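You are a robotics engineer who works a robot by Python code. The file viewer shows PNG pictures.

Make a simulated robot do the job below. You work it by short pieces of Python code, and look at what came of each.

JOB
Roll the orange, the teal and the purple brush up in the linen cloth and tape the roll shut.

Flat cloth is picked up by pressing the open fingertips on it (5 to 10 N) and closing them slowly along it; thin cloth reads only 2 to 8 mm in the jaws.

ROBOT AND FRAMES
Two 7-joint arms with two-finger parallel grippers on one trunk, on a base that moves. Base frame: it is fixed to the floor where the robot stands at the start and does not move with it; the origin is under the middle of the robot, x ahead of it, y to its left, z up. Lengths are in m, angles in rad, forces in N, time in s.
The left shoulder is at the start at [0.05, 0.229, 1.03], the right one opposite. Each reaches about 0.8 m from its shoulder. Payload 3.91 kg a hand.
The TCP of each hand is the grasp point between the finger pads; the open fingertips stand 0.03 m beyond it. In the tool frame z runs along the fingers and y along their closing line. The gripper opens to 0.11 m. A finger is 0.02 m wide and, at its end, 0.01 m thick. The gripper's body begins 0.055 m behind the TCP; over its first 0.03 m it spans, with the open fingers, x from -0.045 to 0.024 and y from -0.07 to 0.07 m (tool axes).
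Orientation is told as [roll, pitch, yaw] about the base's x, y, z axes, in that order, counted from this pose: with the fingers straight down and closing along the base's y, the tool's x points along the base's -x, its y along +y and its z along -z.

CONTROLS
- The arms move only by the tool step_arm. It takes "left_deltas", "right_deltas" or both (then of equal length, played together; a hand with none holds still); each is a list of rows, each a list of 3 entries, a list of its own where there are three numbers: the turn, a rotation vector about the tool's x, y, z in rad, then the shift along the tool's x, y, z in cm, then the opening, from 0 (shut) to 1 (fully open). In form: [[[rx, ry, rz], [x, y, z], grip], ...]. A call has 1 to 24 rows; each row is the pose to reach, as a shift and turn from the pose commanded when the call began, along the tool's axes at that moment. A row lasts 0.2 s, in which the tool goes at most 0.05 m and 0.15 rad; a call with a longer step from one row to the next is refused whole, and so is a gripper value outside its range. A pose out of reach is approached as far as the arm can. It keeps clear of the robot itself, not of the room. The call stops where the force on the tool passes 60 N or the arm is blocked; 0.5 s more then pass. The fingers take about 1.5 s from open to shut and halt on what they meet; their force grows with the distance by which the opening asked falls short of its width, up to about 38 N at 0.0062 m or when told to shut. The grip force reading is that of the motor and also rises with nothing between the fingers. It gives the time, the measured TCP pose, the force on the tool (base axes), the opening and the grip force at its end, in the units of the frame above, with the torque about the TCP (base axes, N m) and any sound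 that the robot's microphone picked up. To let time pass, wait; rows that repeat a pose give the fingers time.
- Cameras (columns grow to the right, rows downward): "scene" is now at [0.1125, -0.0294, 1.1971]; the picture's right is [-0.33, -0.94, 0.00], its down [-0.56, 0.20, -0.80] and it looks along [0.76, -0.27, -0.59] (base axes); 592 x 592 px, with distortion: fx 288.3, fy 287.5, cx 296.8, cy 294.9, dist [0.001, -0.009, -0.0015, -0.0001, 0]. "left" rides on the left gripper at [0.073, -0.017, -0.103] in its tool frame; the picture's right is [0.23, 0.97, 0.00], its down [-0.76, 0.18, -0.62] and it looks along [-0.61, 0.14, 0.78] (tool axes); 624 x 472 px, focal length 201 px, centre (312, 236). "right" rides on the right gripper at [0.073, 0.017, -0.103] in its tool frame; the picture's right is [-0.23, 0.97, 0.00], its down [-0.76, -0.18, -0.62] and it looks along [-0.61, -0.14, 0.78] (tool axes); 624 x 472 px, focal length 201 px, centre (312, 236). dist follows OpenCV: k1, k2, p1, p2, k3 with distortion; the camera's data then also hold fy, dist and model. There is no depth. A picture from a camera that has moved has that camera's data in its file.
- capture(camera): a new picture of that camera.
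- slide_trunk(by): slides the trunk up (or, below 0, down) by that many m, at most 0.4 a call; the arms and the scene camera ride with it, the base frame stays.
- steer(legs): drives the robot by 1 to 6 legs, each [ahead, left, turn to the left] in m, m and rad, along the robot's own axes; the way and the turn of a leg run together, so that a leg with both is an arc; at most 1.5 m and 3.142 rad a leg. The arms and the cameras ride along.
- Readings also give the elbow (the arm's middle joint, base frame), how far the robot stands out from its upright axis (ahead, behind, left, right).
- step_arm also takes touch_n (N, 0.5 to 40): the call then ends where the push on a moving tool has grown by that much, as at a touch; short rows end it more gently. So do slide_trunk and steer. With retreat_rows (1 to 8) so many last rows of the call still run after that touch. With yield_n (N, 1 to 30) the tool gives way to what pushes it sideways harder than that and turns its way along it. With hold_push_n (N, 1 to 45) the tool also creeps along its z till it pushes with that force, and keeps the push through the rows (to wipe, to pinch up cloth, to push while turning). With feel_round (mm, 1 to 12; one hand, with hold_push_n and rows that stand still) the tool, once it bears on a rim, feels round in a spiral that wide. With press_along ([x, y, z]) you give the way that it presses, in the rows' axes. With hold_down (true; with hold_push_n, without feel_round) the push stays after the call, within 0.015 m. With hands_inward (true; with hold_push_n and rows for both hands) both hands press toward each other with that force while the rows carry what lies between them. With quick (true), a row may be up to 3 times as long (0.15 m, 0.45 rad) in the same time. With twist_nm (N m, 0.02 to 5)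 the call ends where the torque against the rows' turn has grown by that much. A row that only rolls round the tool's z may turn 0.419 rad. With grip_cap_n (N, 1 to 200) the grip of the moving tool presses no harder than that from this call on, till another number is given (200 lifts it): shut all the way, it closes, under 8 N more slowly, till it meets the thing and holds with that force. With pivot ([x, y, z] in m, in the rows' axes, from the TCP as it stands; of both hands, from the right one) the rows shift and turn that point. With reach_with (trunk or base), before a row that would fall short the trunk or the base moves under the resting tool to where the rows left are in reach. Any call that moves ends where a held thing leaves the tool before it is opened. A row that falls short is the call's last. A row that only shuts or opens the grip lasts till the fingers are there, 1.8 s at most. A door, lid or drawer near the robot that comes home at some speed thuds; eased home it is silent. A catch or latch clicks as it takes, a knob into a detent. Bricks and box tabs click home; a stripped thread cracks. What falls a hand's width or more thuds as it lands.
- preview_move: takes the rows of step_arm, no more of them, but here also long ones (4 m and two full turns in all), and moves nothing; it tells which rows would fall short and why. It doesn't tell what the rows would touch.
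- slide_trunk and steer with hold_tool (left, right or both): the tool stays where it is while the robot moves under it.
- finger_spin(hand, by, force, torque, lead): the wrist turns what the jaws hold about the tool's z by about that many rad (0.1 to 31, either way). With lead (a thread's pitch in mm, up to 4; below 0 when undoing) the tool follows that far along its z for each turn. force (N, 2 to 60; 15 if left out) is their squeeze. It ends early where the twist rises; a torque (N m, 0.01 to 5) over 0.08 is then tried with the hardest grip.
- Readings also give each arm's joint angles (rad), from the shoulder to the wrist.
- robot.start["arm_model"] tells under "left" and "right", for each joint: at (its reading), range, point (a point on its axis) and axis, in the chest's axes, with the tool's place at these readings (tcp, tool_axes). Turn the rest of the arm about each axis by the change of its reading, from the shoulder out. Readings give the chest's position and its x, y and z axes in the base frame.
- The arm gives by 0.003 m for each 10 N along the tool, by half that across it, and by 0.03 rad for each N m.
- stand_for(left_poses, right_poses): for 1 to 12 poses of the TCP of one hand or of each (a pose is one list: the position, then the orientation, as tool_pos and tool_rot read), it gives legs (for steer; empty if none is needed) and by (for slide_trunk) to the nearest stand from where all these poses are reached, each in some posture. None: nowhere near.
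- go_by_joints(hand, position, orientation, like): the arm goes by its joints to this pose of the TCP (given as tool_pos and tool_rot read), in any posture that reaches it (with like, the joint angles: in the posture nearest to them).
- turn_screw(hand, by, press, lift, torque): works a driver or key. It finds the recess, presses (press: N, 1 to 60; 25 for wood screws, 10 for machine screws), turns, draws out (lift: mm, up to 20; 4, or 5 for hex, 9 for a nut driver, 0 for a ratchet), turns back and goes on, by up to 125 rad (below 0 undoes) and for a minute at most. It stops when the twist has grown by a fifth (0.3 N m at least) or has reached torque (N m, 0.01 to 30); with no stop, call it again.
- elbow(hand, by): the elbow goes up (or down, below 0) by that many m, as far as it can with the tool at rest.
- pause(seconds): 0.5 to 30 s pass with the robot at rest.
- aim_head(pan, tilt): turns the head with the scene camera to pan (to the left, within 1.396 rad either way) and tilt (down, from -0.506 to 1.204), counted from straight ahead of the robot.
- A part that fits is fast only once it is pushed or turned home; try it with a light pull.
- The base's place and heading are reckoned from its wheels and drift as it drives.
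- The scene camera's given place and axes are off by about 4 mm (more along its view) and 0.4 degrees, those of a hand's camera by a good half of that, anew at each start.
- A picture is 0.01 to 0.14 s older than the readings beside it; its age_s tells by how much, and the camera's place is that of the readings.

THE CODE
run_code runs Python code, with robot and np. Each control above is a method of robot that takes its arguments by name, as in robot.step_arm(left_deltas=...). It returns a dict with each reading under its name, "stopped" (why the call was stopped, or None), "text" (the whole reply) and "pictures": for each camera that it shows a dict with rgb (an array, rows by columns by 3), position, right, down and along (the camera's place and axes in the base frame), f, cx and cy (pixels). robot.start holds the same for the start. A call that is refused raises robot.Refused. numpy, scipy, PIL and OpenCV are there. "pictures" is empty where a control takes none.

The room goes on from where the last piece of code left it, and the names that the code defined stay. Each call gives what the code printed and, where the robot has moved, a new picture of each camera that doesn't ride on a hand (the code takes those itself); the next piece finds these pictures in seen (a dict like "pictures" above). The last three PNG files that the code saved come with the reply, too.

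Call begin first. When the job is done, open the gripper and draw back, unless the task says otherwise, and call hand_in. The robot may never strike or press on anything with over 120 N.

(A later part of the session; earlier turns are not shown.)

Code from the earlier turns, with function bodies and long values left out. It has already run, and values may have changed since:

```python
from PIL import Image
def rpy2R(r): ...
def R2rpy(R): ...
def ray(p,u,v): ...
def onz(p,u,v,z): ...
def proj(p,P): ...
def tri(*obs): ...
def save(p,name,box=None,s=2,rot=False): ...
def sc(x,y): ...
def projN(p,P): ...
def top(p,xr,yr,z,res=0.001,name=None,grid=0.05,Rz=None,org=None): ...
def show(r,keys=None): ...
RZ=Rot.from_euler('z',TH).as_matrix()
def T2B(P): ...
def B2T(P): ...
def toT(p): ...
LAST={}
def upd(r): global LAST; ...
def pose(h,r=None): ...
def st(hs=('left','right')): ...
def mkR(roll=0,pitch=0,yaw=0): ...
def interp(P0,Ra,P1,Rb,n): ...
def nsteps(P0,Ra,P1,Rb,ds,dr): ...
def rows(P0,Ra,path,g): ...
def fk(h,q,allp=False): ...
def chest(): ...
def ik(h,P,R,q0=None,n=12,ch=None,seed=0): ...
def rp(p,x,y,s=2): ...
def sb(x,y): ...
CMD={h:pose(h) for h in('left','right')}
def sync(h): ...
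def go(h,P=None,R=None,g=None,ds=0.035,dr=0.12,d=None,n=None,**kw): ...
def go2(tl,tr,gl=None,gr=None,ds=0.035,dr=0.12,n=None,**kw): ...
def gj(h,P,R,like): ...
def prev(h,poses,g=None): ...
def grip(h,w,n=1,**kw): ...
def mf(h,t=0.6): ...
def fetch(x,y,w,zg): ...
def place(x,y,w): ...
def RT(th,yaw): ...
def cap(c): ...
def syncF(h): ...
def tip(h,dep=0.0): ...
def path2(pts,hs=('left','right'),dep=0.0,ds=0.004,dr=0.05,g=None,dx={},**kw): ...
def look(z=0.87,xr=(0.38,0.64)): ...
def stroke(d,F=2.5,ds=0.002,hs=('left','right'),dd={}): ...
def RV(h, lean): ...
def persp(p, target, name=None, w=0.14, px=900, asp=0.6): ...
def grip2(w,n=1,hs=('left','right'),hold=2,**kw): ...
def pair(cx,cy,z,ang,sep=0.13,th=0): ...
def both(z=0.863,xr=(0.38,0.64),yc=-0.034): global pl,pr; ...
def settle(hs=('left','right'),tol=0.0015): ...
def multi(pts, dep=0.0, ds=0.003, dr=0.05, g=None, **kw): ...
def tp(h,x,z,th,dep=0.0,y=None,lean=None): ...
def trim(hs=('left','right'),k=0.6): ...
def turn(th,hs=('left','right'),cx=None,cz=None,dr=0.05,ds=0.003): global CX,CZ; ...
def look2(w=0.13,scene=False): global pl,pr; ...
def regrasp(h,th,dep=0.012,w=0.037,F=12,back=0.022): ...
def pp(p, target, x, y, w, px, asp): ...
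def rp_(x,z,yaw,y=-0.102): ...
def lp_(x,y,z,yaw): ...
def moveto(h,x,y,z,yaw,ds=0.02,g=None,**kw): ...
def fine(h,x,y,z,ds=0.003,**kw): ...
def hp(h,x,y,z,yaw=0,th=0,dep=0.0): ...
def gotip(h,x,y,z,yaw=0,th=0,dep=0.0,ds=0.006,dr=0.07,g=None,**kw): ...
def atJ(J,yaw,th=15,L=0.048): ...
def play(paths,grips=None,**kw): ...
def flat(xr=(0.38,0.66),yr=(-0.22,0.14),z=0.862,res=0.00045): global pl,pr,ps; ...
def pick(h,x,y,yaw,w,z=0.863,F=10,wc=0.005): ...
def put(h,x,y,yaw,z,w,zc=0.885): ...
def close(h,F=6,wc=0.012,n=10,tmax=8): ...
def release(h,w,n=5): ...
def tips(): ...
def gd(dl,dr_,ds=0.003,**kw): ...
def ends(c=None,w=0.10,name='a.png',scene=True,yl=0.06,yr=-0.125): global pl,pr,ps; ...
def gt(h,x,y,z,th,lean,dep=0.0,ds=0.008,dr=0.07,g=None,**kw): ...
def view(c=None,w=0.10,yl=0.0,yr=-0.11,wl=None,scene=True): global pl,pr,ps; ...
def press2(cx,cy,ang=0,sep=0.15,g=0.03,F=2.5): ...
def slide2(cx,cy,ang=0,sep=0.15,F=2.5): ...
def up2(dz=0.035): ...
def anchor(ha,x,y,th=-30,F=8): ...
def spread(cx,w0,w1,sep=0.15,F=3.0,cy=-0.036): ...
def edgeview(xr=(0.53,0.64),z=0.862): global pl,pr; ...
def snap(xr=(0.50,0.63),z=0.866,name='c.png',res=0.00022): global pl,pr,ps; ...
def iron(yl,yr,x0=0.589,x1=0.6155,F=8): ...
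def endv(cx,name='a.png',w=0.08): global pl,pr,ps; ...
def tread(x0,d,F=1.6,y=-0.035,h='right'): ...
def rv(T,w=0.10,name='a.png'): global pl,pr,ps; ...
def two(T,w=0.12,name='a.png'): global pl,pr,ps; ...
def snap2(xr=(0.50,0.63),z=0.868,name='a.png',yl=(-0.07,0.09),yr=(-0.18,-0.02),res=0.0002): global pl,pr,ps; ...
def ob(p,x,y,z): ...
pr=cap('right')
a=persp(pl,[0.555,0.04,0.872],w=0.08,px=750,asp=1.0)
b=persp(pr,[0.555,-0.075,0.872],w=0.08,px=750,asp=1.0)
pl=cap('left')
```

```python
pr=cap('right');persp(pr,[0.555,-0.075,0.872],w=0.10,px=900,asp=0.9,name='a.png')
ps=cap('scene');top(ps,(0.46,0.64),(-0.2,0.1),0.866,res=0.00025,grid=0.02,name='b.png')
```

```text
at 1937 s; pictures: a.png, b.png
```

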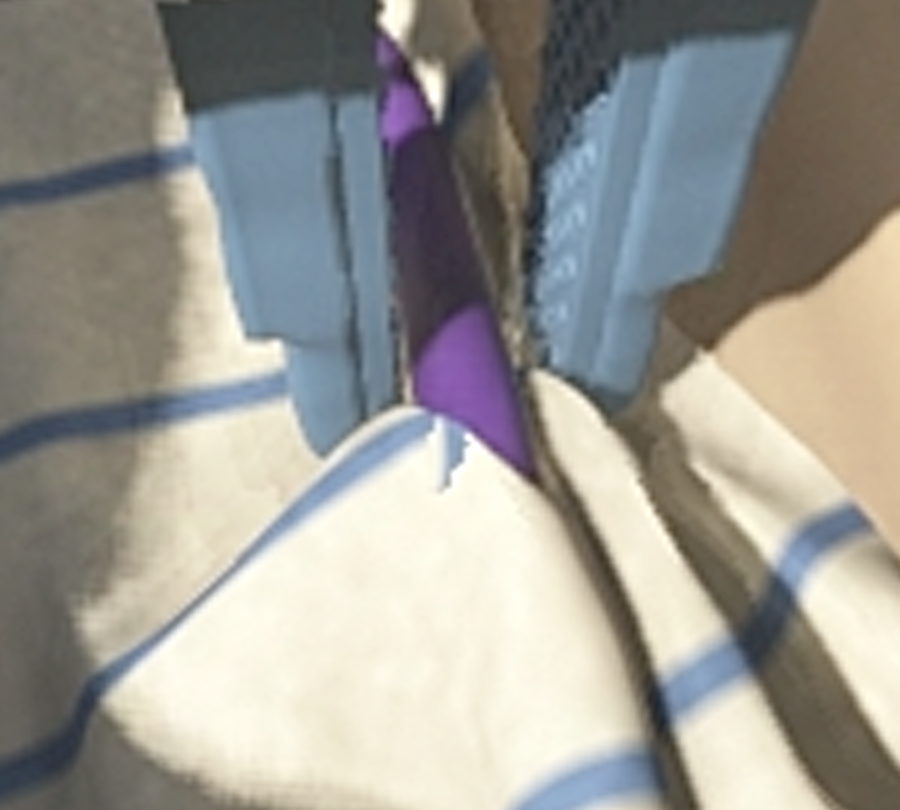

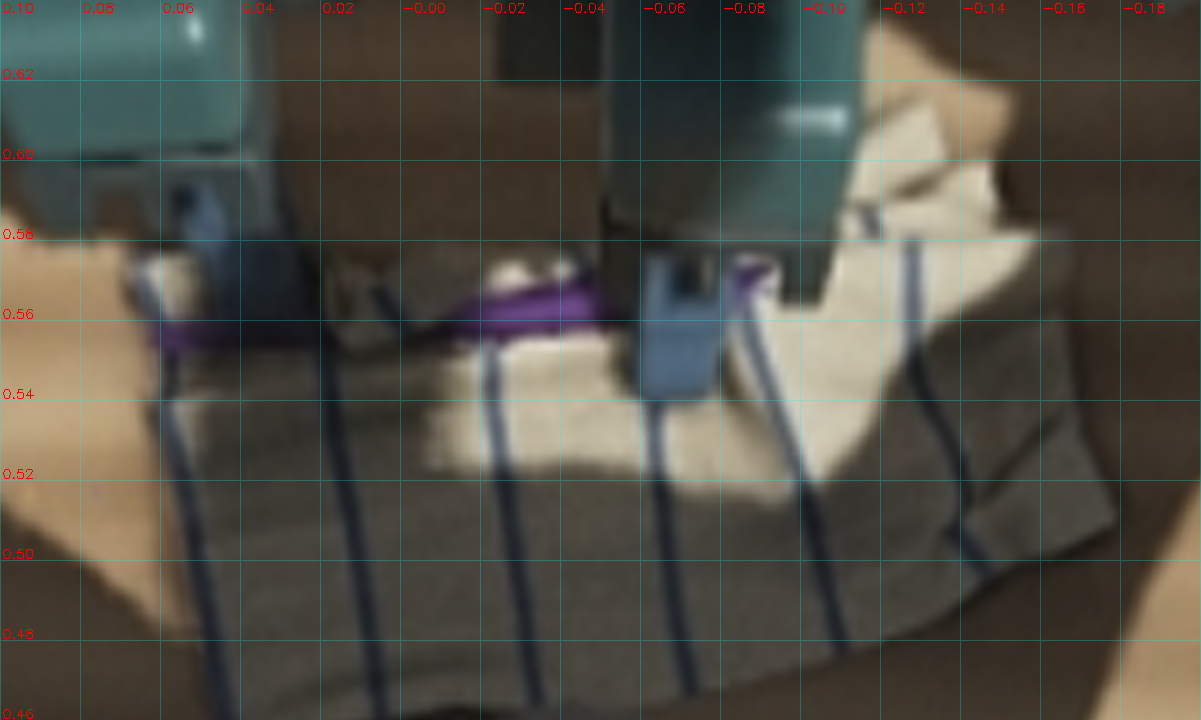

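```python
close('right',F=20,wc=0.006,n=8)
for k in range(3):
    r=go('left',d=[0.008,0.001,0.002],ds=0.001,touch_n=4);print(tip('left'),mf('left'),LAST['left_opening'])
    if r['stopped']: break
pl=cap('left');persp(pl,[0.56,0.02,0.872],w=0.11,px=900,asp=0.9,name='a.png')
ps=cap('scene');top(ps,(0.46,0.64),(-0.2,0.1),0.866,res=0.00025,grid=0.02,name='b.png')
```

```text
closed right 0.012 19.2 [ 0.2 -0.5  1.7]
[0.5711 0.0342 0.8746] [-0.47 -1.    0.23] 0.0024
[0.5797 0.0369 0.878 ] [-3.53 -0.56  0.22] 0.0024
[0.5864 0.0357 0.8794] [-5.16 -1.43  0.53] 0.0024
at 1949 s; pictures: scene, a.png, b.png
```

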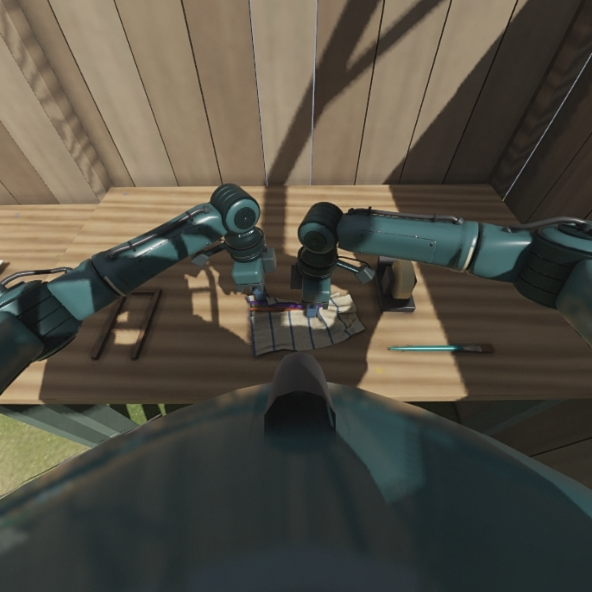

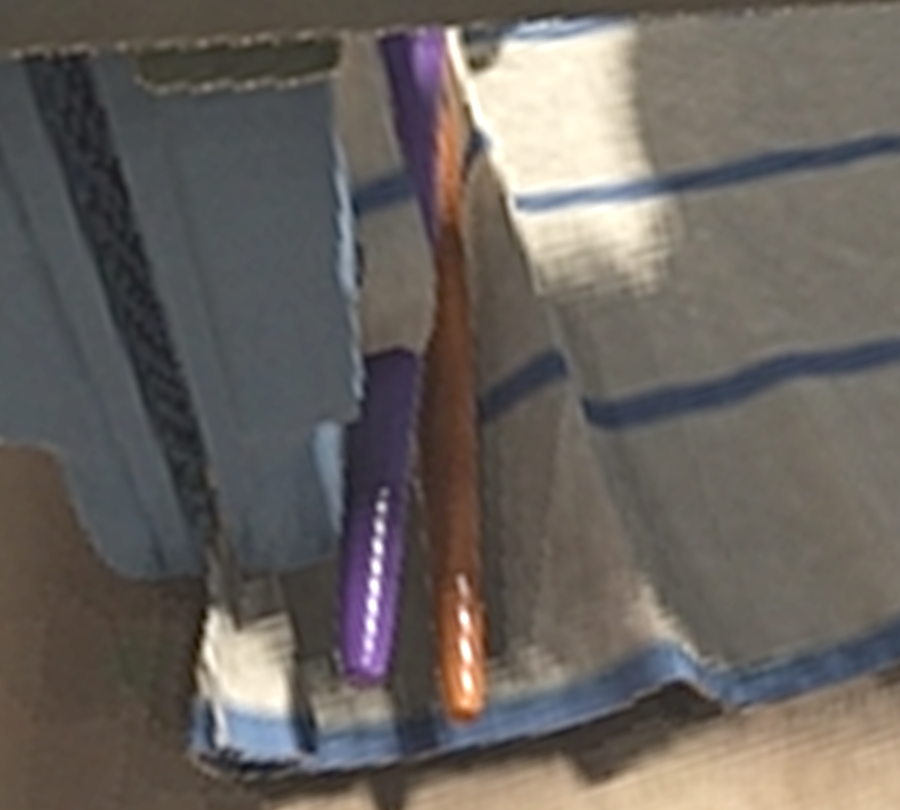

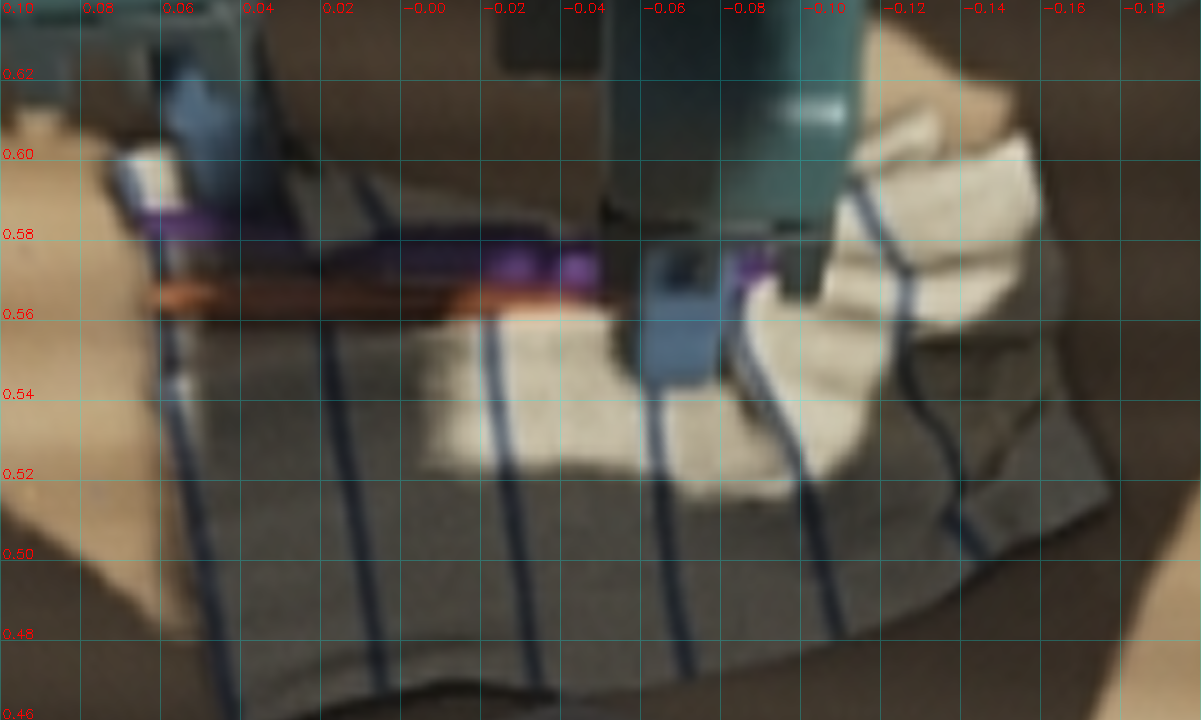

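```python
grip('right',0.0,n=3,grip_cap_n=200);settle(['right']);print(LAST['right_opening'],LAST['right_gripper_force'],mf('left'))
for k in range(5):
    P,R=CMD['left'];s=1 if k%2==0 else -1
    r=play({'left':[(P+np.array(d),R) for d in ([0.001,0.002,0.002*s],[0.002,0.003,0.003*s],[0.002,0,0],[0.003,-0.003,-0.003*s],[0.003,0,0])]})
    F=mf('left');print(tip('left'),F,LAST['left_opening'],LAST['right_opening'])
    if np.linalg.norm(F)>8.5 or np.linalg.norm(F)<1.5: break
pl=cap('left');persp(pl,[0.565,0.02,0.872],w=0.11,px=900,asp=0.9,name='a.png')
ps=cap('scene');top(ps,(0.46,0.64),(-0.2,0.1),0.866,res=0.00025,grid=0.02,name='b.png')
```

```text
0.0118 37.4 [-0.48 -0.41 -0.37]
[0.5912 0.036  0.8802] [-0.93 -1.09  0.01] 0.0024 0.0118
at 1956 s; pictures: scene, a.png, b.png
```

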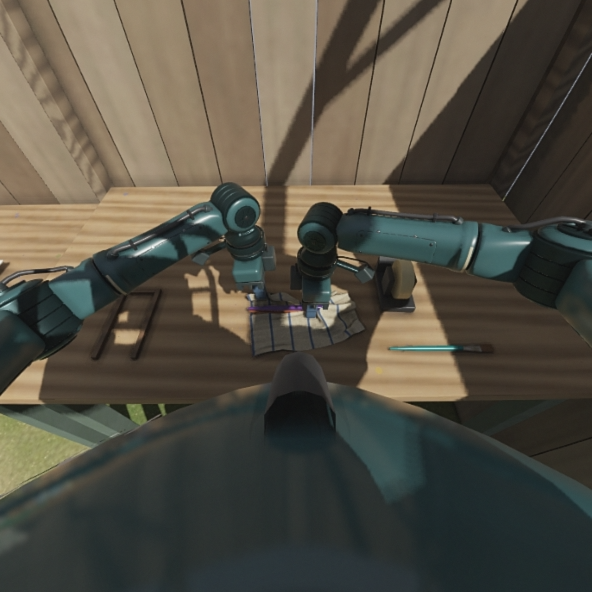

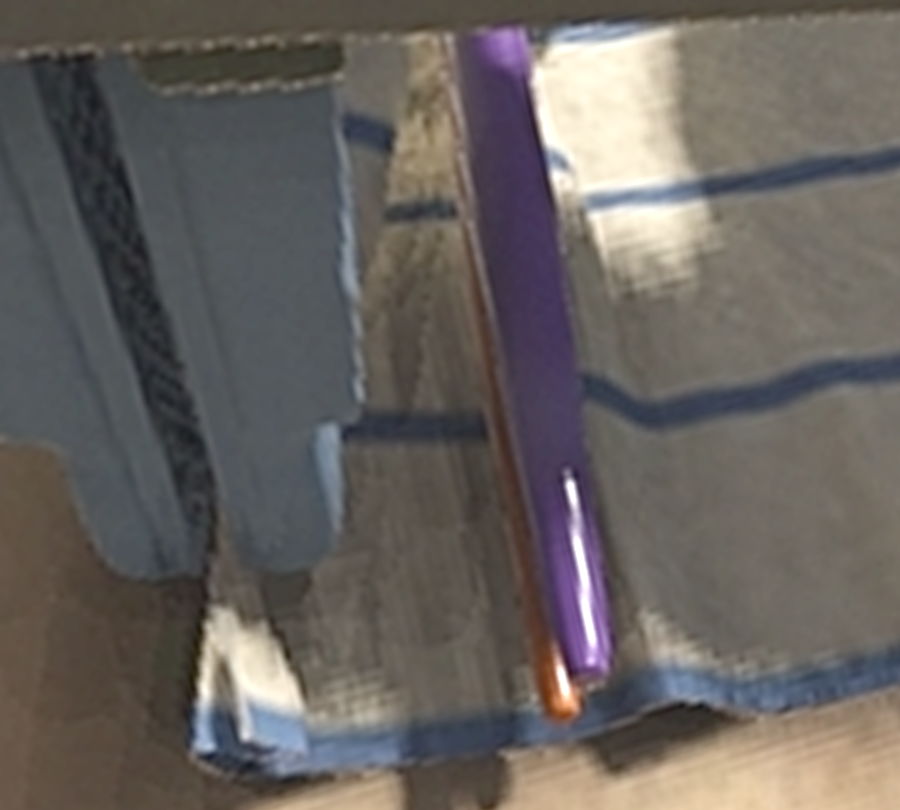

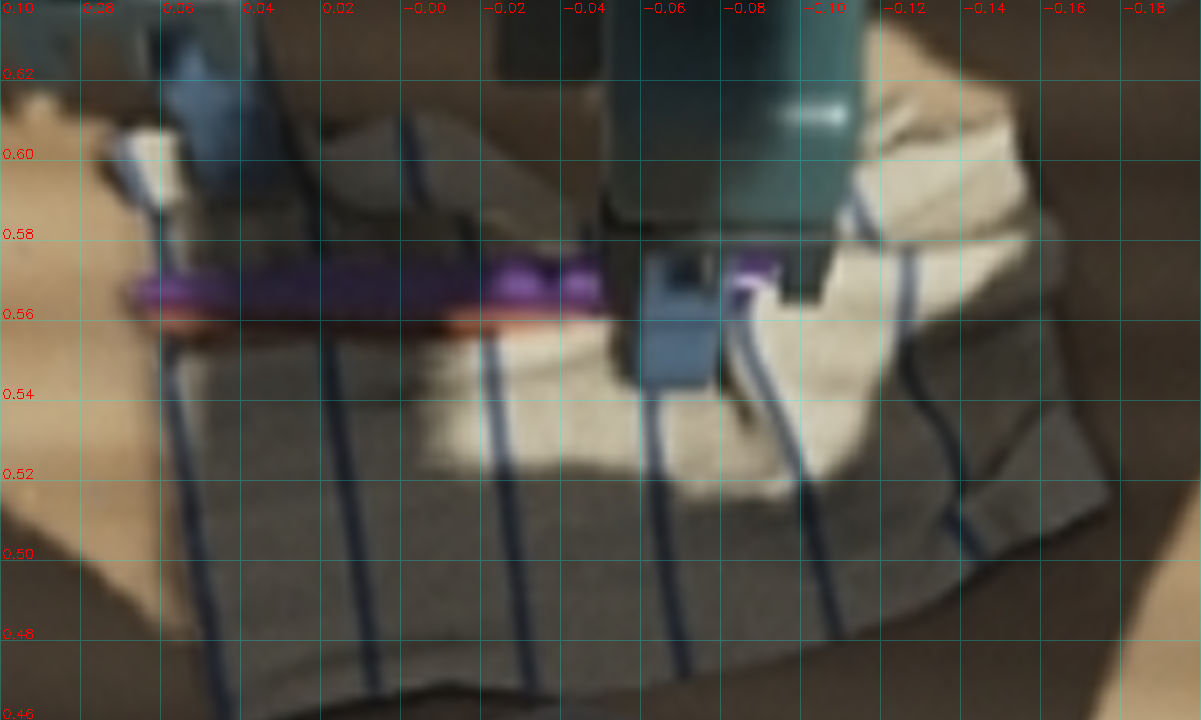

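```python
release('right',0.03,n=8)
go('right',d=[0,0,0.035],ds=0.004)
gt('left',0.606,0.038,0.878,20,3,ds=0.002,dr=0.04)
release('left',0.02,n=6)
gt('left',0.615,0.038,0.91,10,0,ds=0.005)
go2(tp('left',0.57,0.925,0,y=0.0),tp('right',0.57,0.925,0,y=-0.115),ds=0.012,dr=0.09,gl=0.10/0.11,gr=0.10/0.11,grip_cap_n=200);settle()
snap2(xr=(0.51,0.64));top(ps,(0.42,0.66),(-0.2,0.1),0.866,res=0.0003,grid=0.02,name='b.png')
```

```text
at 1969 s; pictures: scene, a.png, b.png
```

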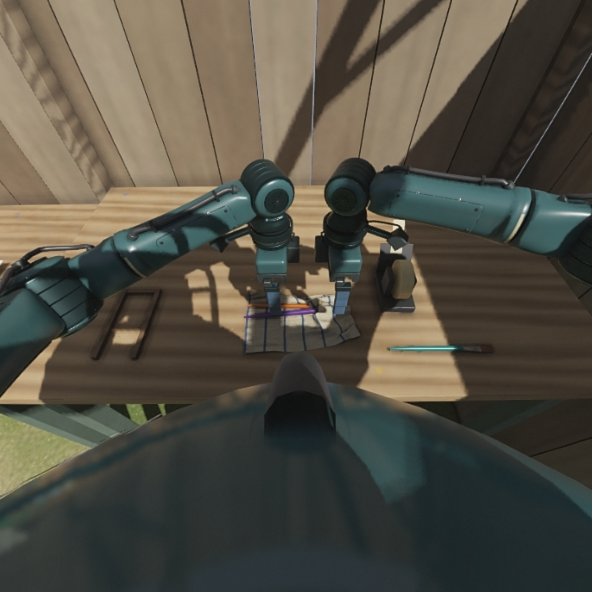

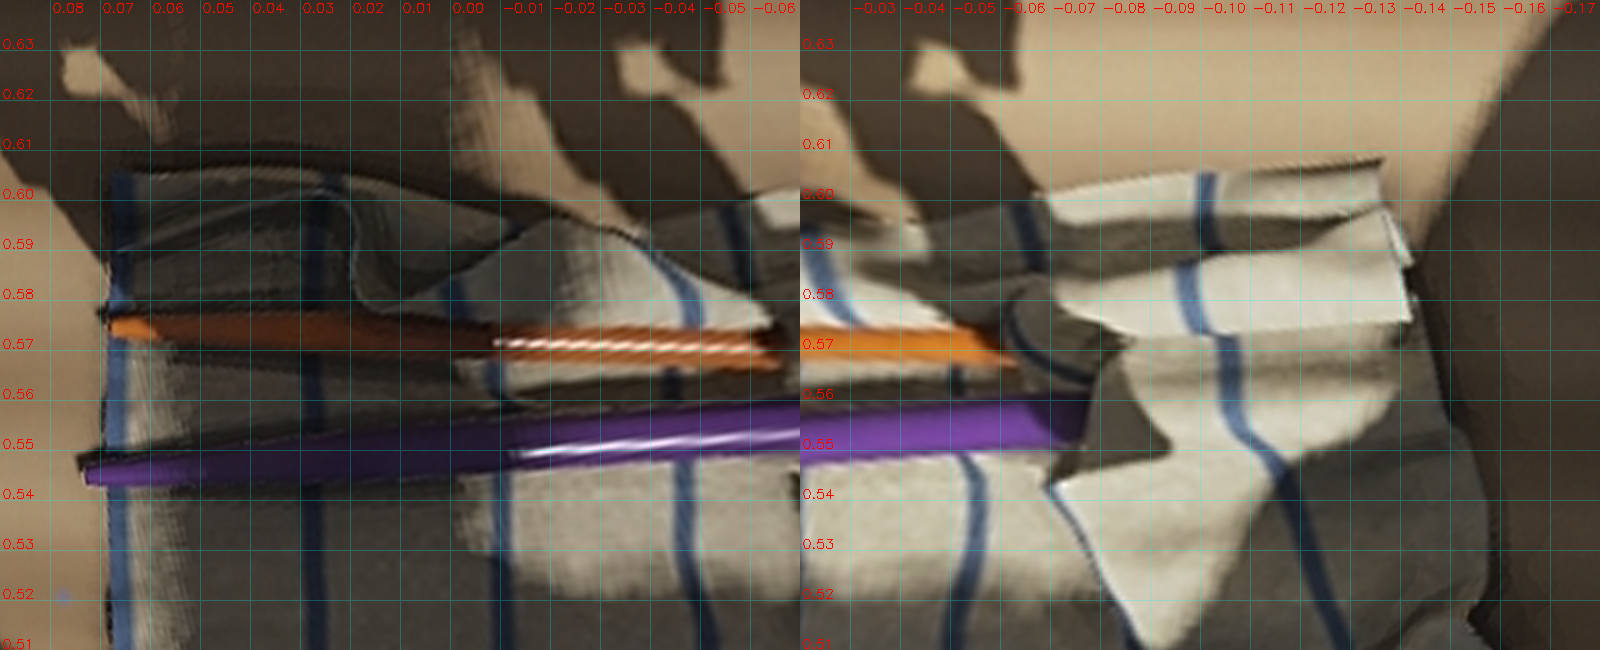

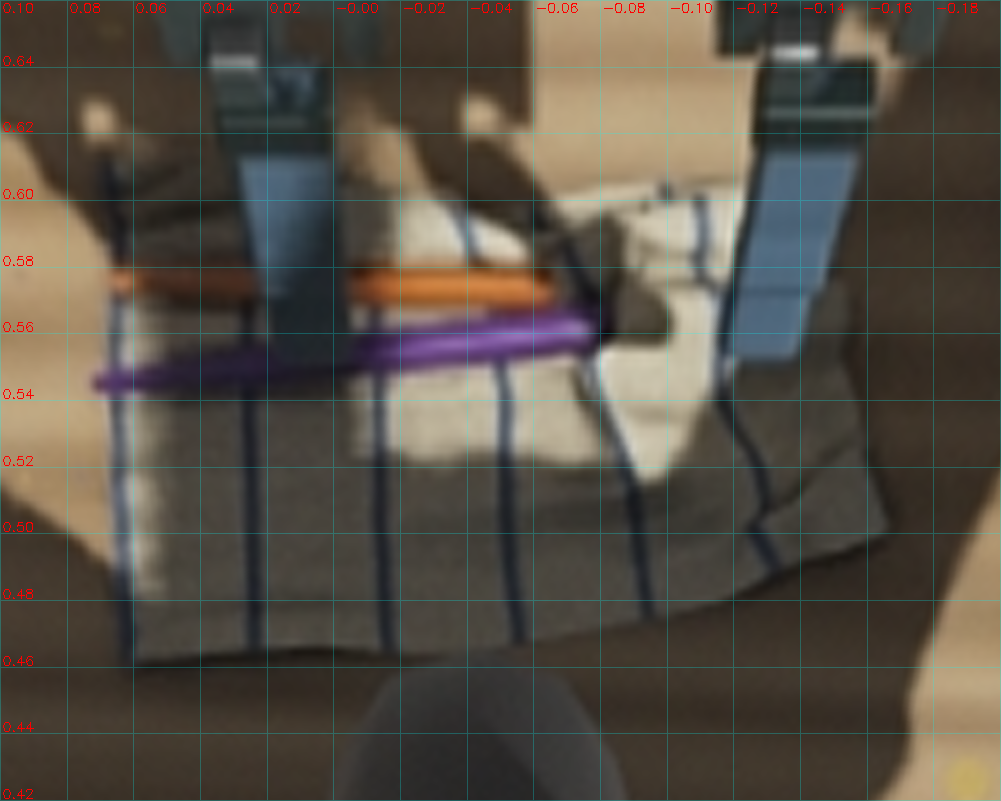

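```python
go2(tp('left',0.5715,0.895,0,y=-0.018,lean=4),tp('right',0.527,0.895,0,y=-0.104,lean=4),ds=0.01,gl=0.0135/0.11,gr=0);settle();trim(k=0.7)
fine('left',0.5715,-0.018,0.877,ds=0.003,touch_n=1.5)
fine('left',0.5715,-0.018,0.8640,ds=0.0015,touch_n=1.5);print(tip('left'))
pl=cap('left');a=persp(pl,[0.57,-0.015,0.868],w=0.07,px=750,asp=1.0)
close('left',F=20,wc=0.0,n=8)
pl=cap('left');b=persp(pl,[0.57,-0.015,0.868],w=0.07,px=750,asp=1.0)
Image.fromarray(np.hstack([a,b])).save('a.png')
```

```text
STOP: stopped in row 8 (left hand): the force on the tool changed by as much as was asked; the c
[ 0.5718 -0.0191  0.872 ]
closed left 0.0 11.7 [-0.6  0.3  0.5]
at 1978 s; pictures: scene, a.png
```

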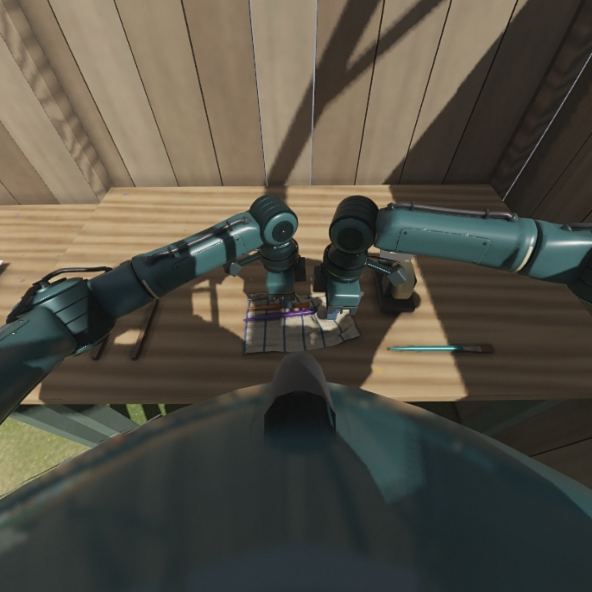

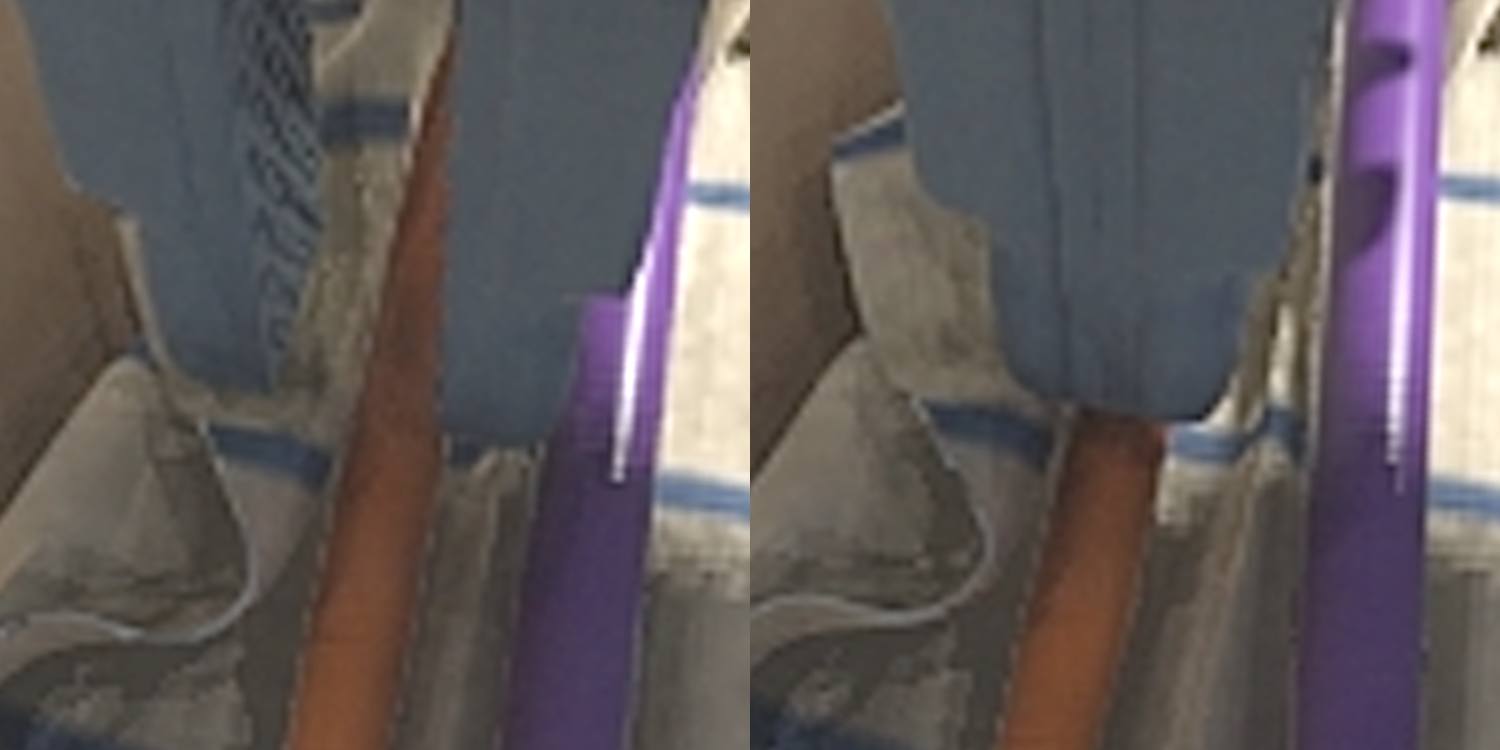

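```python
go('left',d=[0,0,0.003],ds=0.002)
release('left',0.0145,n=4)
fine('left',0.5715,-0.019,0.8640,ds=0.0015,touch_n=4);print(tip('left'));st(['left'])
pl=cap('left');a=persp(pl,[0.57,-0.015,0.868],w=0.07,px=750,asp=1.0)
if tip('left')[2]<0.8665:
    close('left',F=20,wc=0.0,n=8)
pl=cap('left');b=persp(pl,[0.57,-0.015,0.868],w=0.07,px=750,asp=1.0)
Image.fromarray(np.hstack([a,b])).save('a.png')
```

```text
[ 0.5715 -0.0198  0.8655]
left pos [ 0.5715 -0.0177  0.8954] rpy [ 0.    -0.069 -1.571] F [-0.3 -0.4  2.2] M [-0.02 -0.02  0.  ] open 0.0149 gf 0.1
  t 1981.2 stopped None
closed left 0.0086 22.0 [0.1 0.5 0.6]
at 1984 s; pictures: scene, a.png
```

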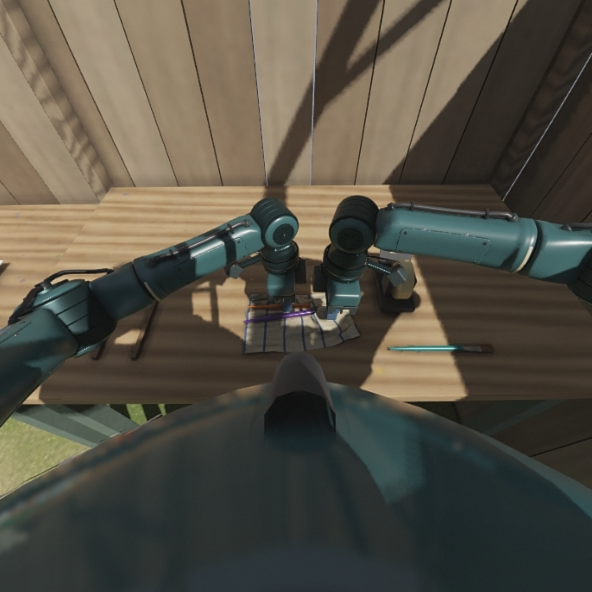

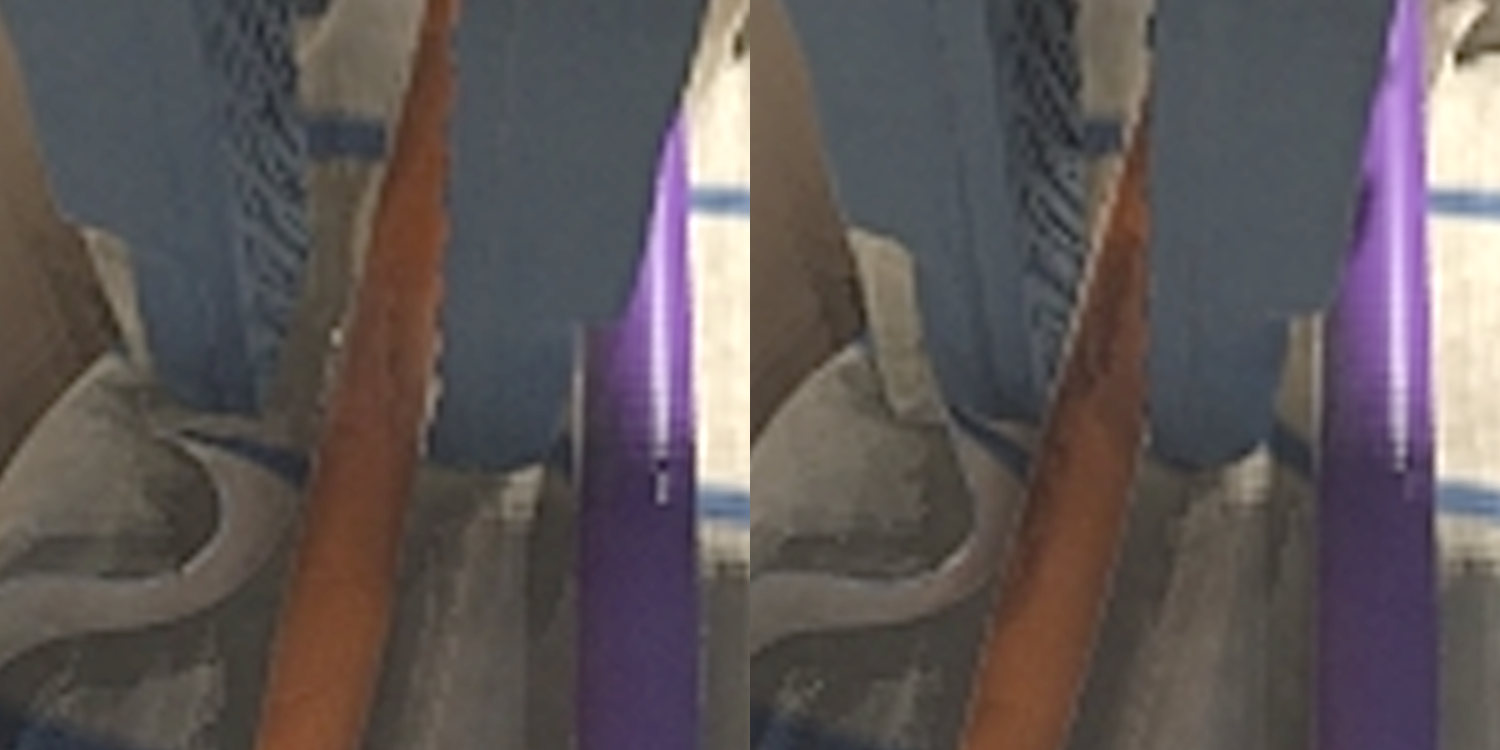

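```python
grip('left',0.0,n=2,grip_cap_n=200);settle(['left'])
go('left',d=[0,0,0.006],ds=0.002)
fine('right',0.535,-0.106,0.868,ds=0.004)
play({'right':[CMD['right']]*14},hold_push_n=12,hold_down=True);syncF('right');st()
def pull(h,d,n,Fmax=7,ds=0.001):
    for k in range(n):
        r=go(h,d=d,ds=ds);F=mf(h);o='left' if h=='right' else 'right'
        print(tip(h),F,LAST[h+'_opening'],'other',(RZ.T@LAST[o+'_force']).round(1),tip(o))
        if np.linalg.norm(F)>Fmax: break
pull('left',[0.006,0,0],7,Fmax=6)
def see(T,w=0.14,xr=(0.48,0.68)):
    global pl,pr,ps
    pl=cap('left');pr=cap('right');ps=cap('scene')
    a=persp(pl,T,w=w,px=700,asp=0.85);b=persp(pr,T,w=w,px=700,asp=0.85)
    c=top(ps,xr,(-0.23,0.13),0.868,res=0.000257,grid=0.02)[:,:1400]
    Image.fromarray(np.vstack([np.hstack([a,b])[:,:c.shape[1]],c])).save('a.png')
see([0.59,-0.08,0.87])
```

```text
left pos [ 0.5711 -0.0162  0.9027] rpy [ 0.002 -0.069 -1.571] F [ 0.2 -0.4 -0.7] M [ 0.02 -0.04  0.  ] open 0.0086 gf 21.9
right pos [ 0.5346 -0.106   0.8911] rpy [ 0.005 -0.061  1.568] F [-2.2 -1.1 11. ] M [-0.14  0.03  0.  ] open 0.0001 gf 29.5
  t 1992.2 stopped None
[ 0.5775 -0.0197  0.8709] [-0.19  0.49 -0.27] 0.0086 other [-2.2 -2.5 13.3] [ 0.5345 -0.1041  0.8612]
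[ 0.5836 -0.0191  0.8719] [ 0.13 -0.25 -0.31] 0.0086 other [-2.2 -1.2 12.6] [ 0.5345 -0.1041  0.8612]
[ 0.5904 -0.0175  0.871 ] [-0.3  -0.08 -0.01] 0.0086 other [-2.6 -1.6 13. ] [ 0.5345 -0.1041  0.8612]
[ 0.5963 -0.0174  0.8724] [-0.14 -0.03 -0.44] 0.0086 other [-2.3 -1.9 12.4] [ 0.5345 -0.1041  0.8612]
[ 0.6024 -0.0182  0.8705] [-0.11  0.19 -0.1 ] 0.0086 other [-1.8 -1.  13.2] [ 0.5345 -0.1041  0.8612]
[ 0.6074 -0.0189  0.8718] [-0.15 -0.04 -0.03] 0.0086 other [-3.2 -2.  12.7] [ 0.5345 -0.1041  0.8612]
[ 0.6142 -0.018   0.8704] [-0.14  0.08 -0.35] 0.0086 other [-2.3 -1.6 12.5] [ 0.5346 -0.104   0.8612]
at 2009 s; pictures: scene, a.png
```

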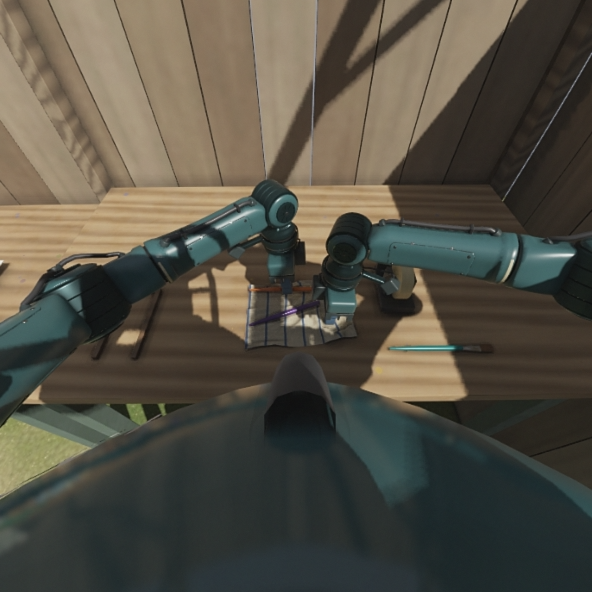

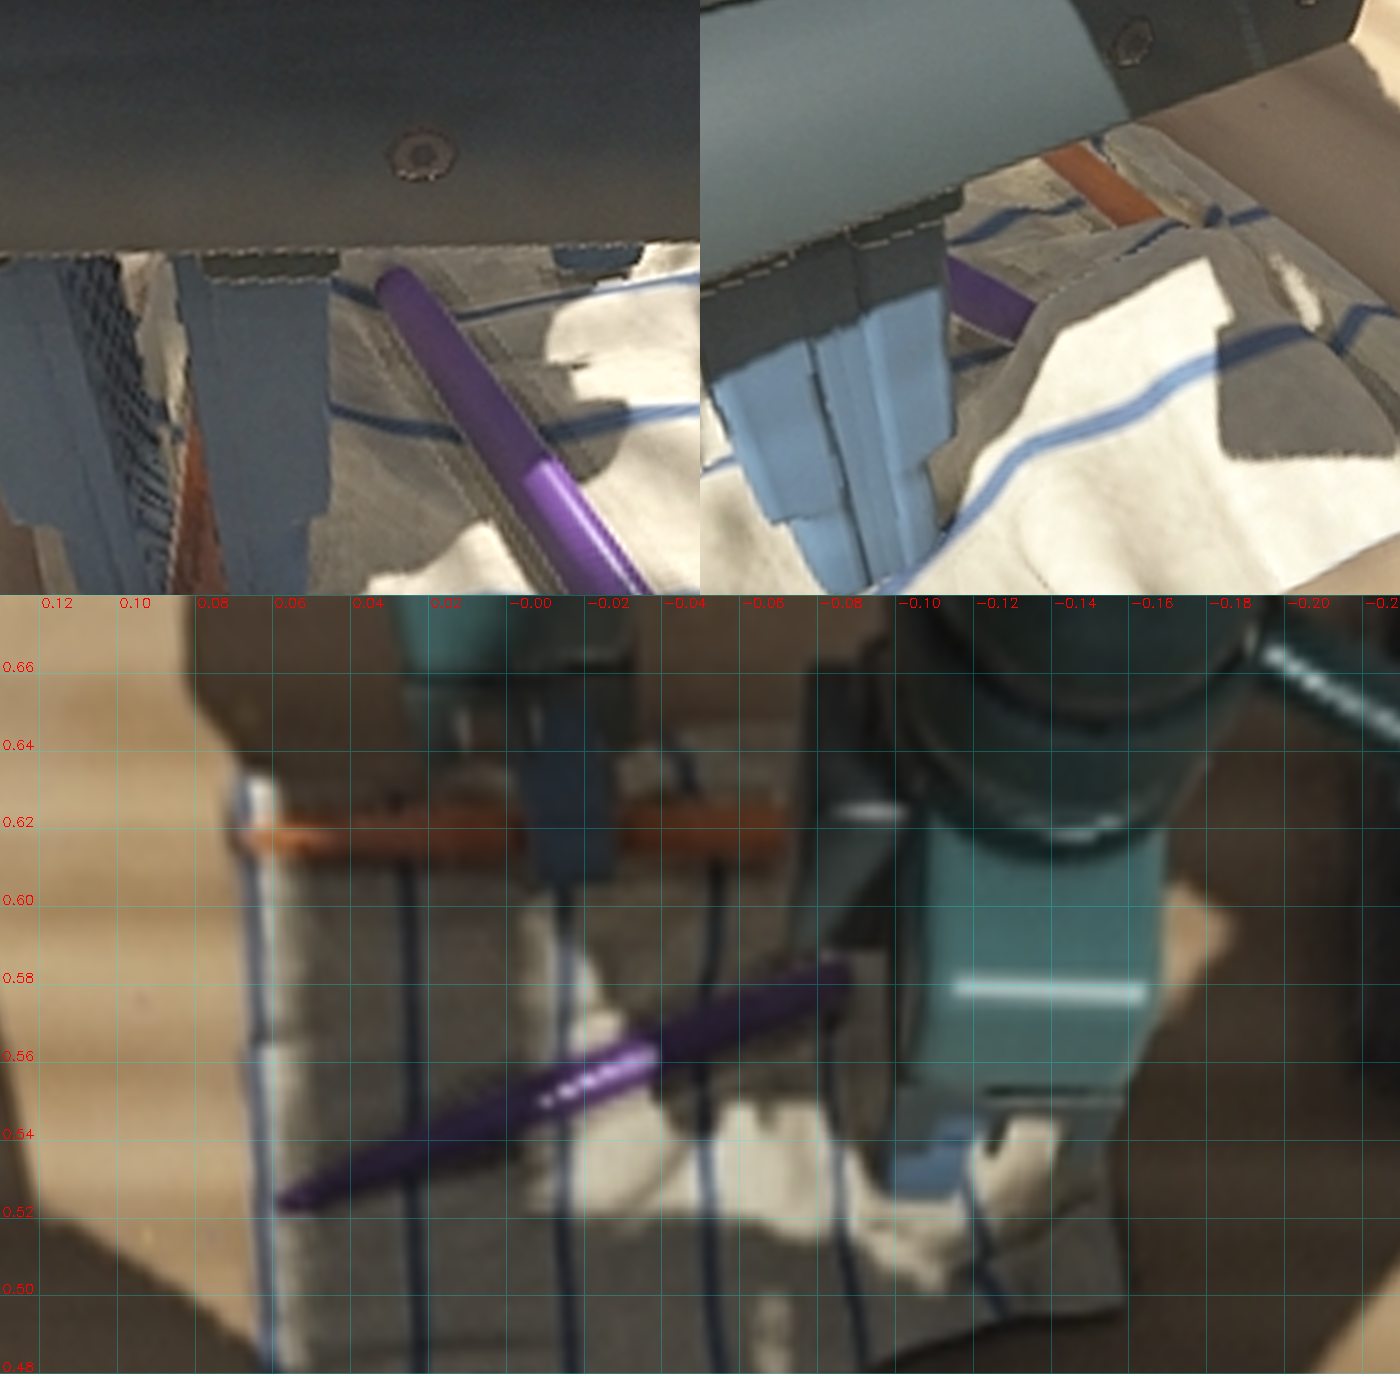

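```python
pull('left',[0.005,0,0],8,Fmax=6)
see([0.61,-0.08,0.87],xr=(0.50,0.70))
```

```text
[ 0.619  -0.0179  0.8692] [-0.58 -0.13 -0.18] 0.0086 other [-1.4 -0.9 13.2] [ 0.5347 -0.104   0.8612]
[ 0.6235 -0.018   0.8706] [-0.52  0.2  -0.06] 0.0086 other [-2.1 -2.3 12.8] [ 0.5347 -0.1039  0.8612]
[ 0.6291 -0.0176  0.872 ] [-0.06 -0.   -0.05] 0.0086 other [-0.7 -1.1 12. ] [ 0.5347 -0.1039  0.8612]
[ 0.6342 -0.0191  0.8717] [-0.15  0.11 -0.05] 0.0086 other [-2.4 -2.1 12.8] [ 0.5347 -0.1039  0.8612]
[ 0.639  -0.0179  0.8721] [-0.49 -0.11 -0.02] 0.0086 other [-2.3 -0.9 12.8] [ 0.5348 -0.1039  0.8612]
[ 0.6434 -0.0185  0.8728] [-0.95 -0.23 -0.25] 0.0086 other [-1.5 -1.1 12.1] [ 0.535  -0.1039  0.8612]
[ 0.6494 -0.0185  0.871 ] [-0.28  0.37 -0.13] 0.0085 other [-1.4 -0.8 13.2] [ 0.5356 -0.1046  0.8619]
[ 0.6541 -0.0183  0.8699] [-0.23 -0.06 -0.06] 0.0085 other [-1.6 -0.8 12.6] [ 0.5356 -0.1045  0.8619]
at 2027 s; pictures: scene, a.png
```

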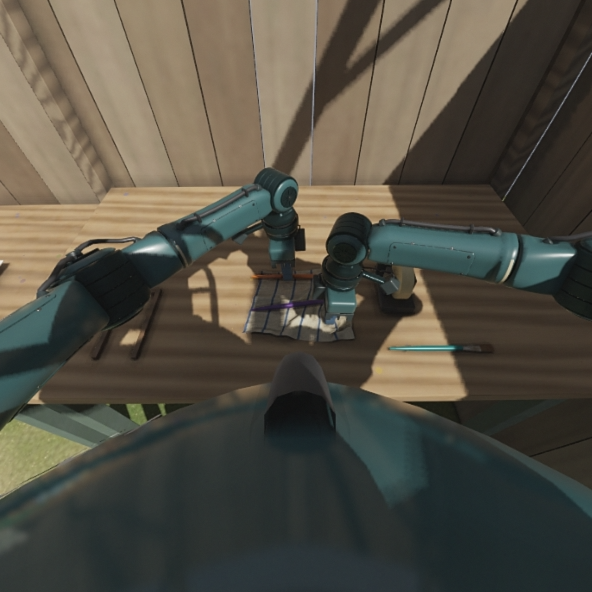

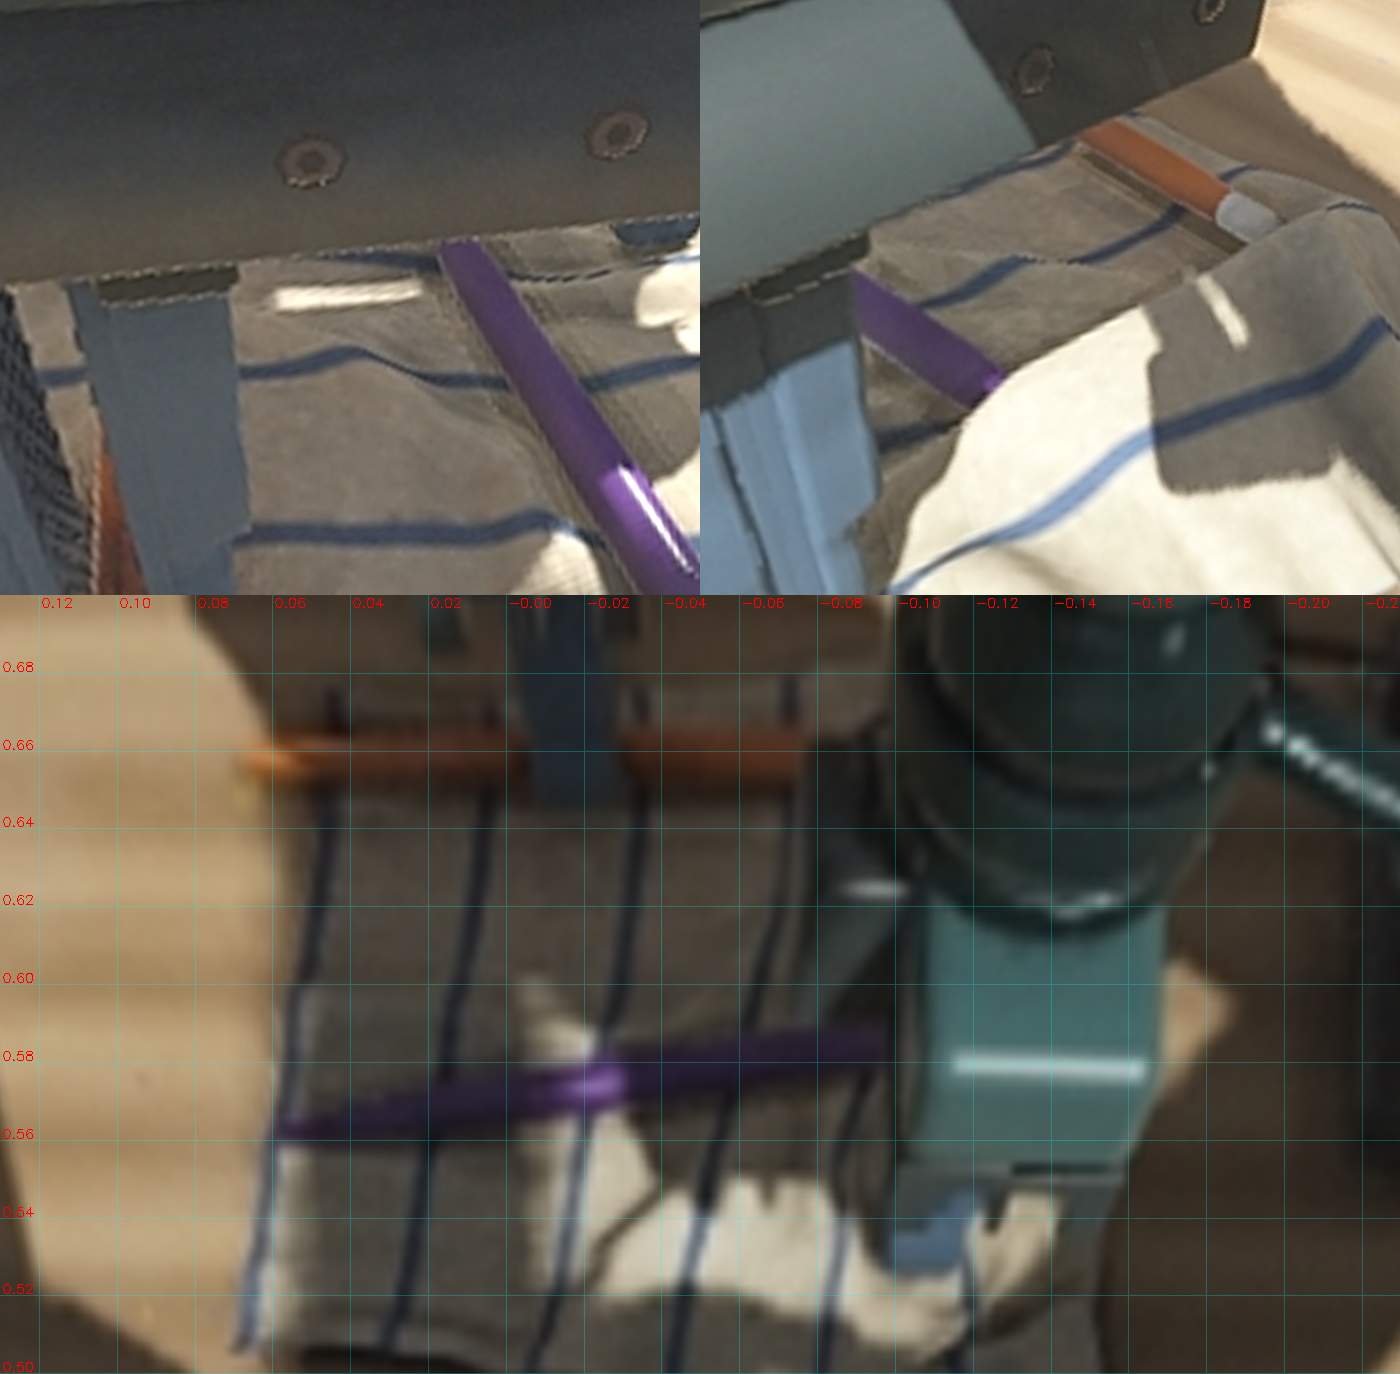

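```python
pull('left',[0.005,0.001,0.0005],7,Fmax=6)
see([0.63,-0.09,0.87],xr=(0.52,0.72),w=0.18)
```

```text
[ 0.6591 -0.0173  0.8712] [-0.2   0.02  0.02] 0.0085 other [-0.3 -1.2 12.1] [ 0.5356 -0.1045  0.8619]
[ 0.6637 -0.0162  0.8713] [-0.6   0.04 -0.43] 0.0085 other [-0.9 -1.4 11.9] [ 0.5356 -0.1045  0.8619]
[ 0.668  -0.0161  0.8732] [-0.57  0.52 -0.43] 0.0085 other [-1.5  0.1 11.5] [ 0.5356 -0.1045  0.8619]
[ 0.6749 -0.0149  0.8722] [-0.33  0.04 -0.34] 0.0085 other [-1.2 -1.2 11.7] [ 0.5356 -0.1045  0.8619]
[ 0.6791 -0.0119  0.8733] [ 0.02 -0.02  0.01] 0.0085 other [-1.8 -1.2 12.6] [ 0.5356 -0.1045  0.8619]
[ 0.6839 -0.0125  0.8738] [0.38 0.08 0.03] 0.0085 other [-1.2 -0.7 13.2] [ 0.5356 -0.1045  0.8619]
[ 0.6891 -0.0121  0.8752] [-0.15  0.14  0.  ] 0.0085 other [-0.6 -0.5 13. ] [ 0.5356 -0.1045  0.8619]
at 2044 s; pictures: scene, a.png
```

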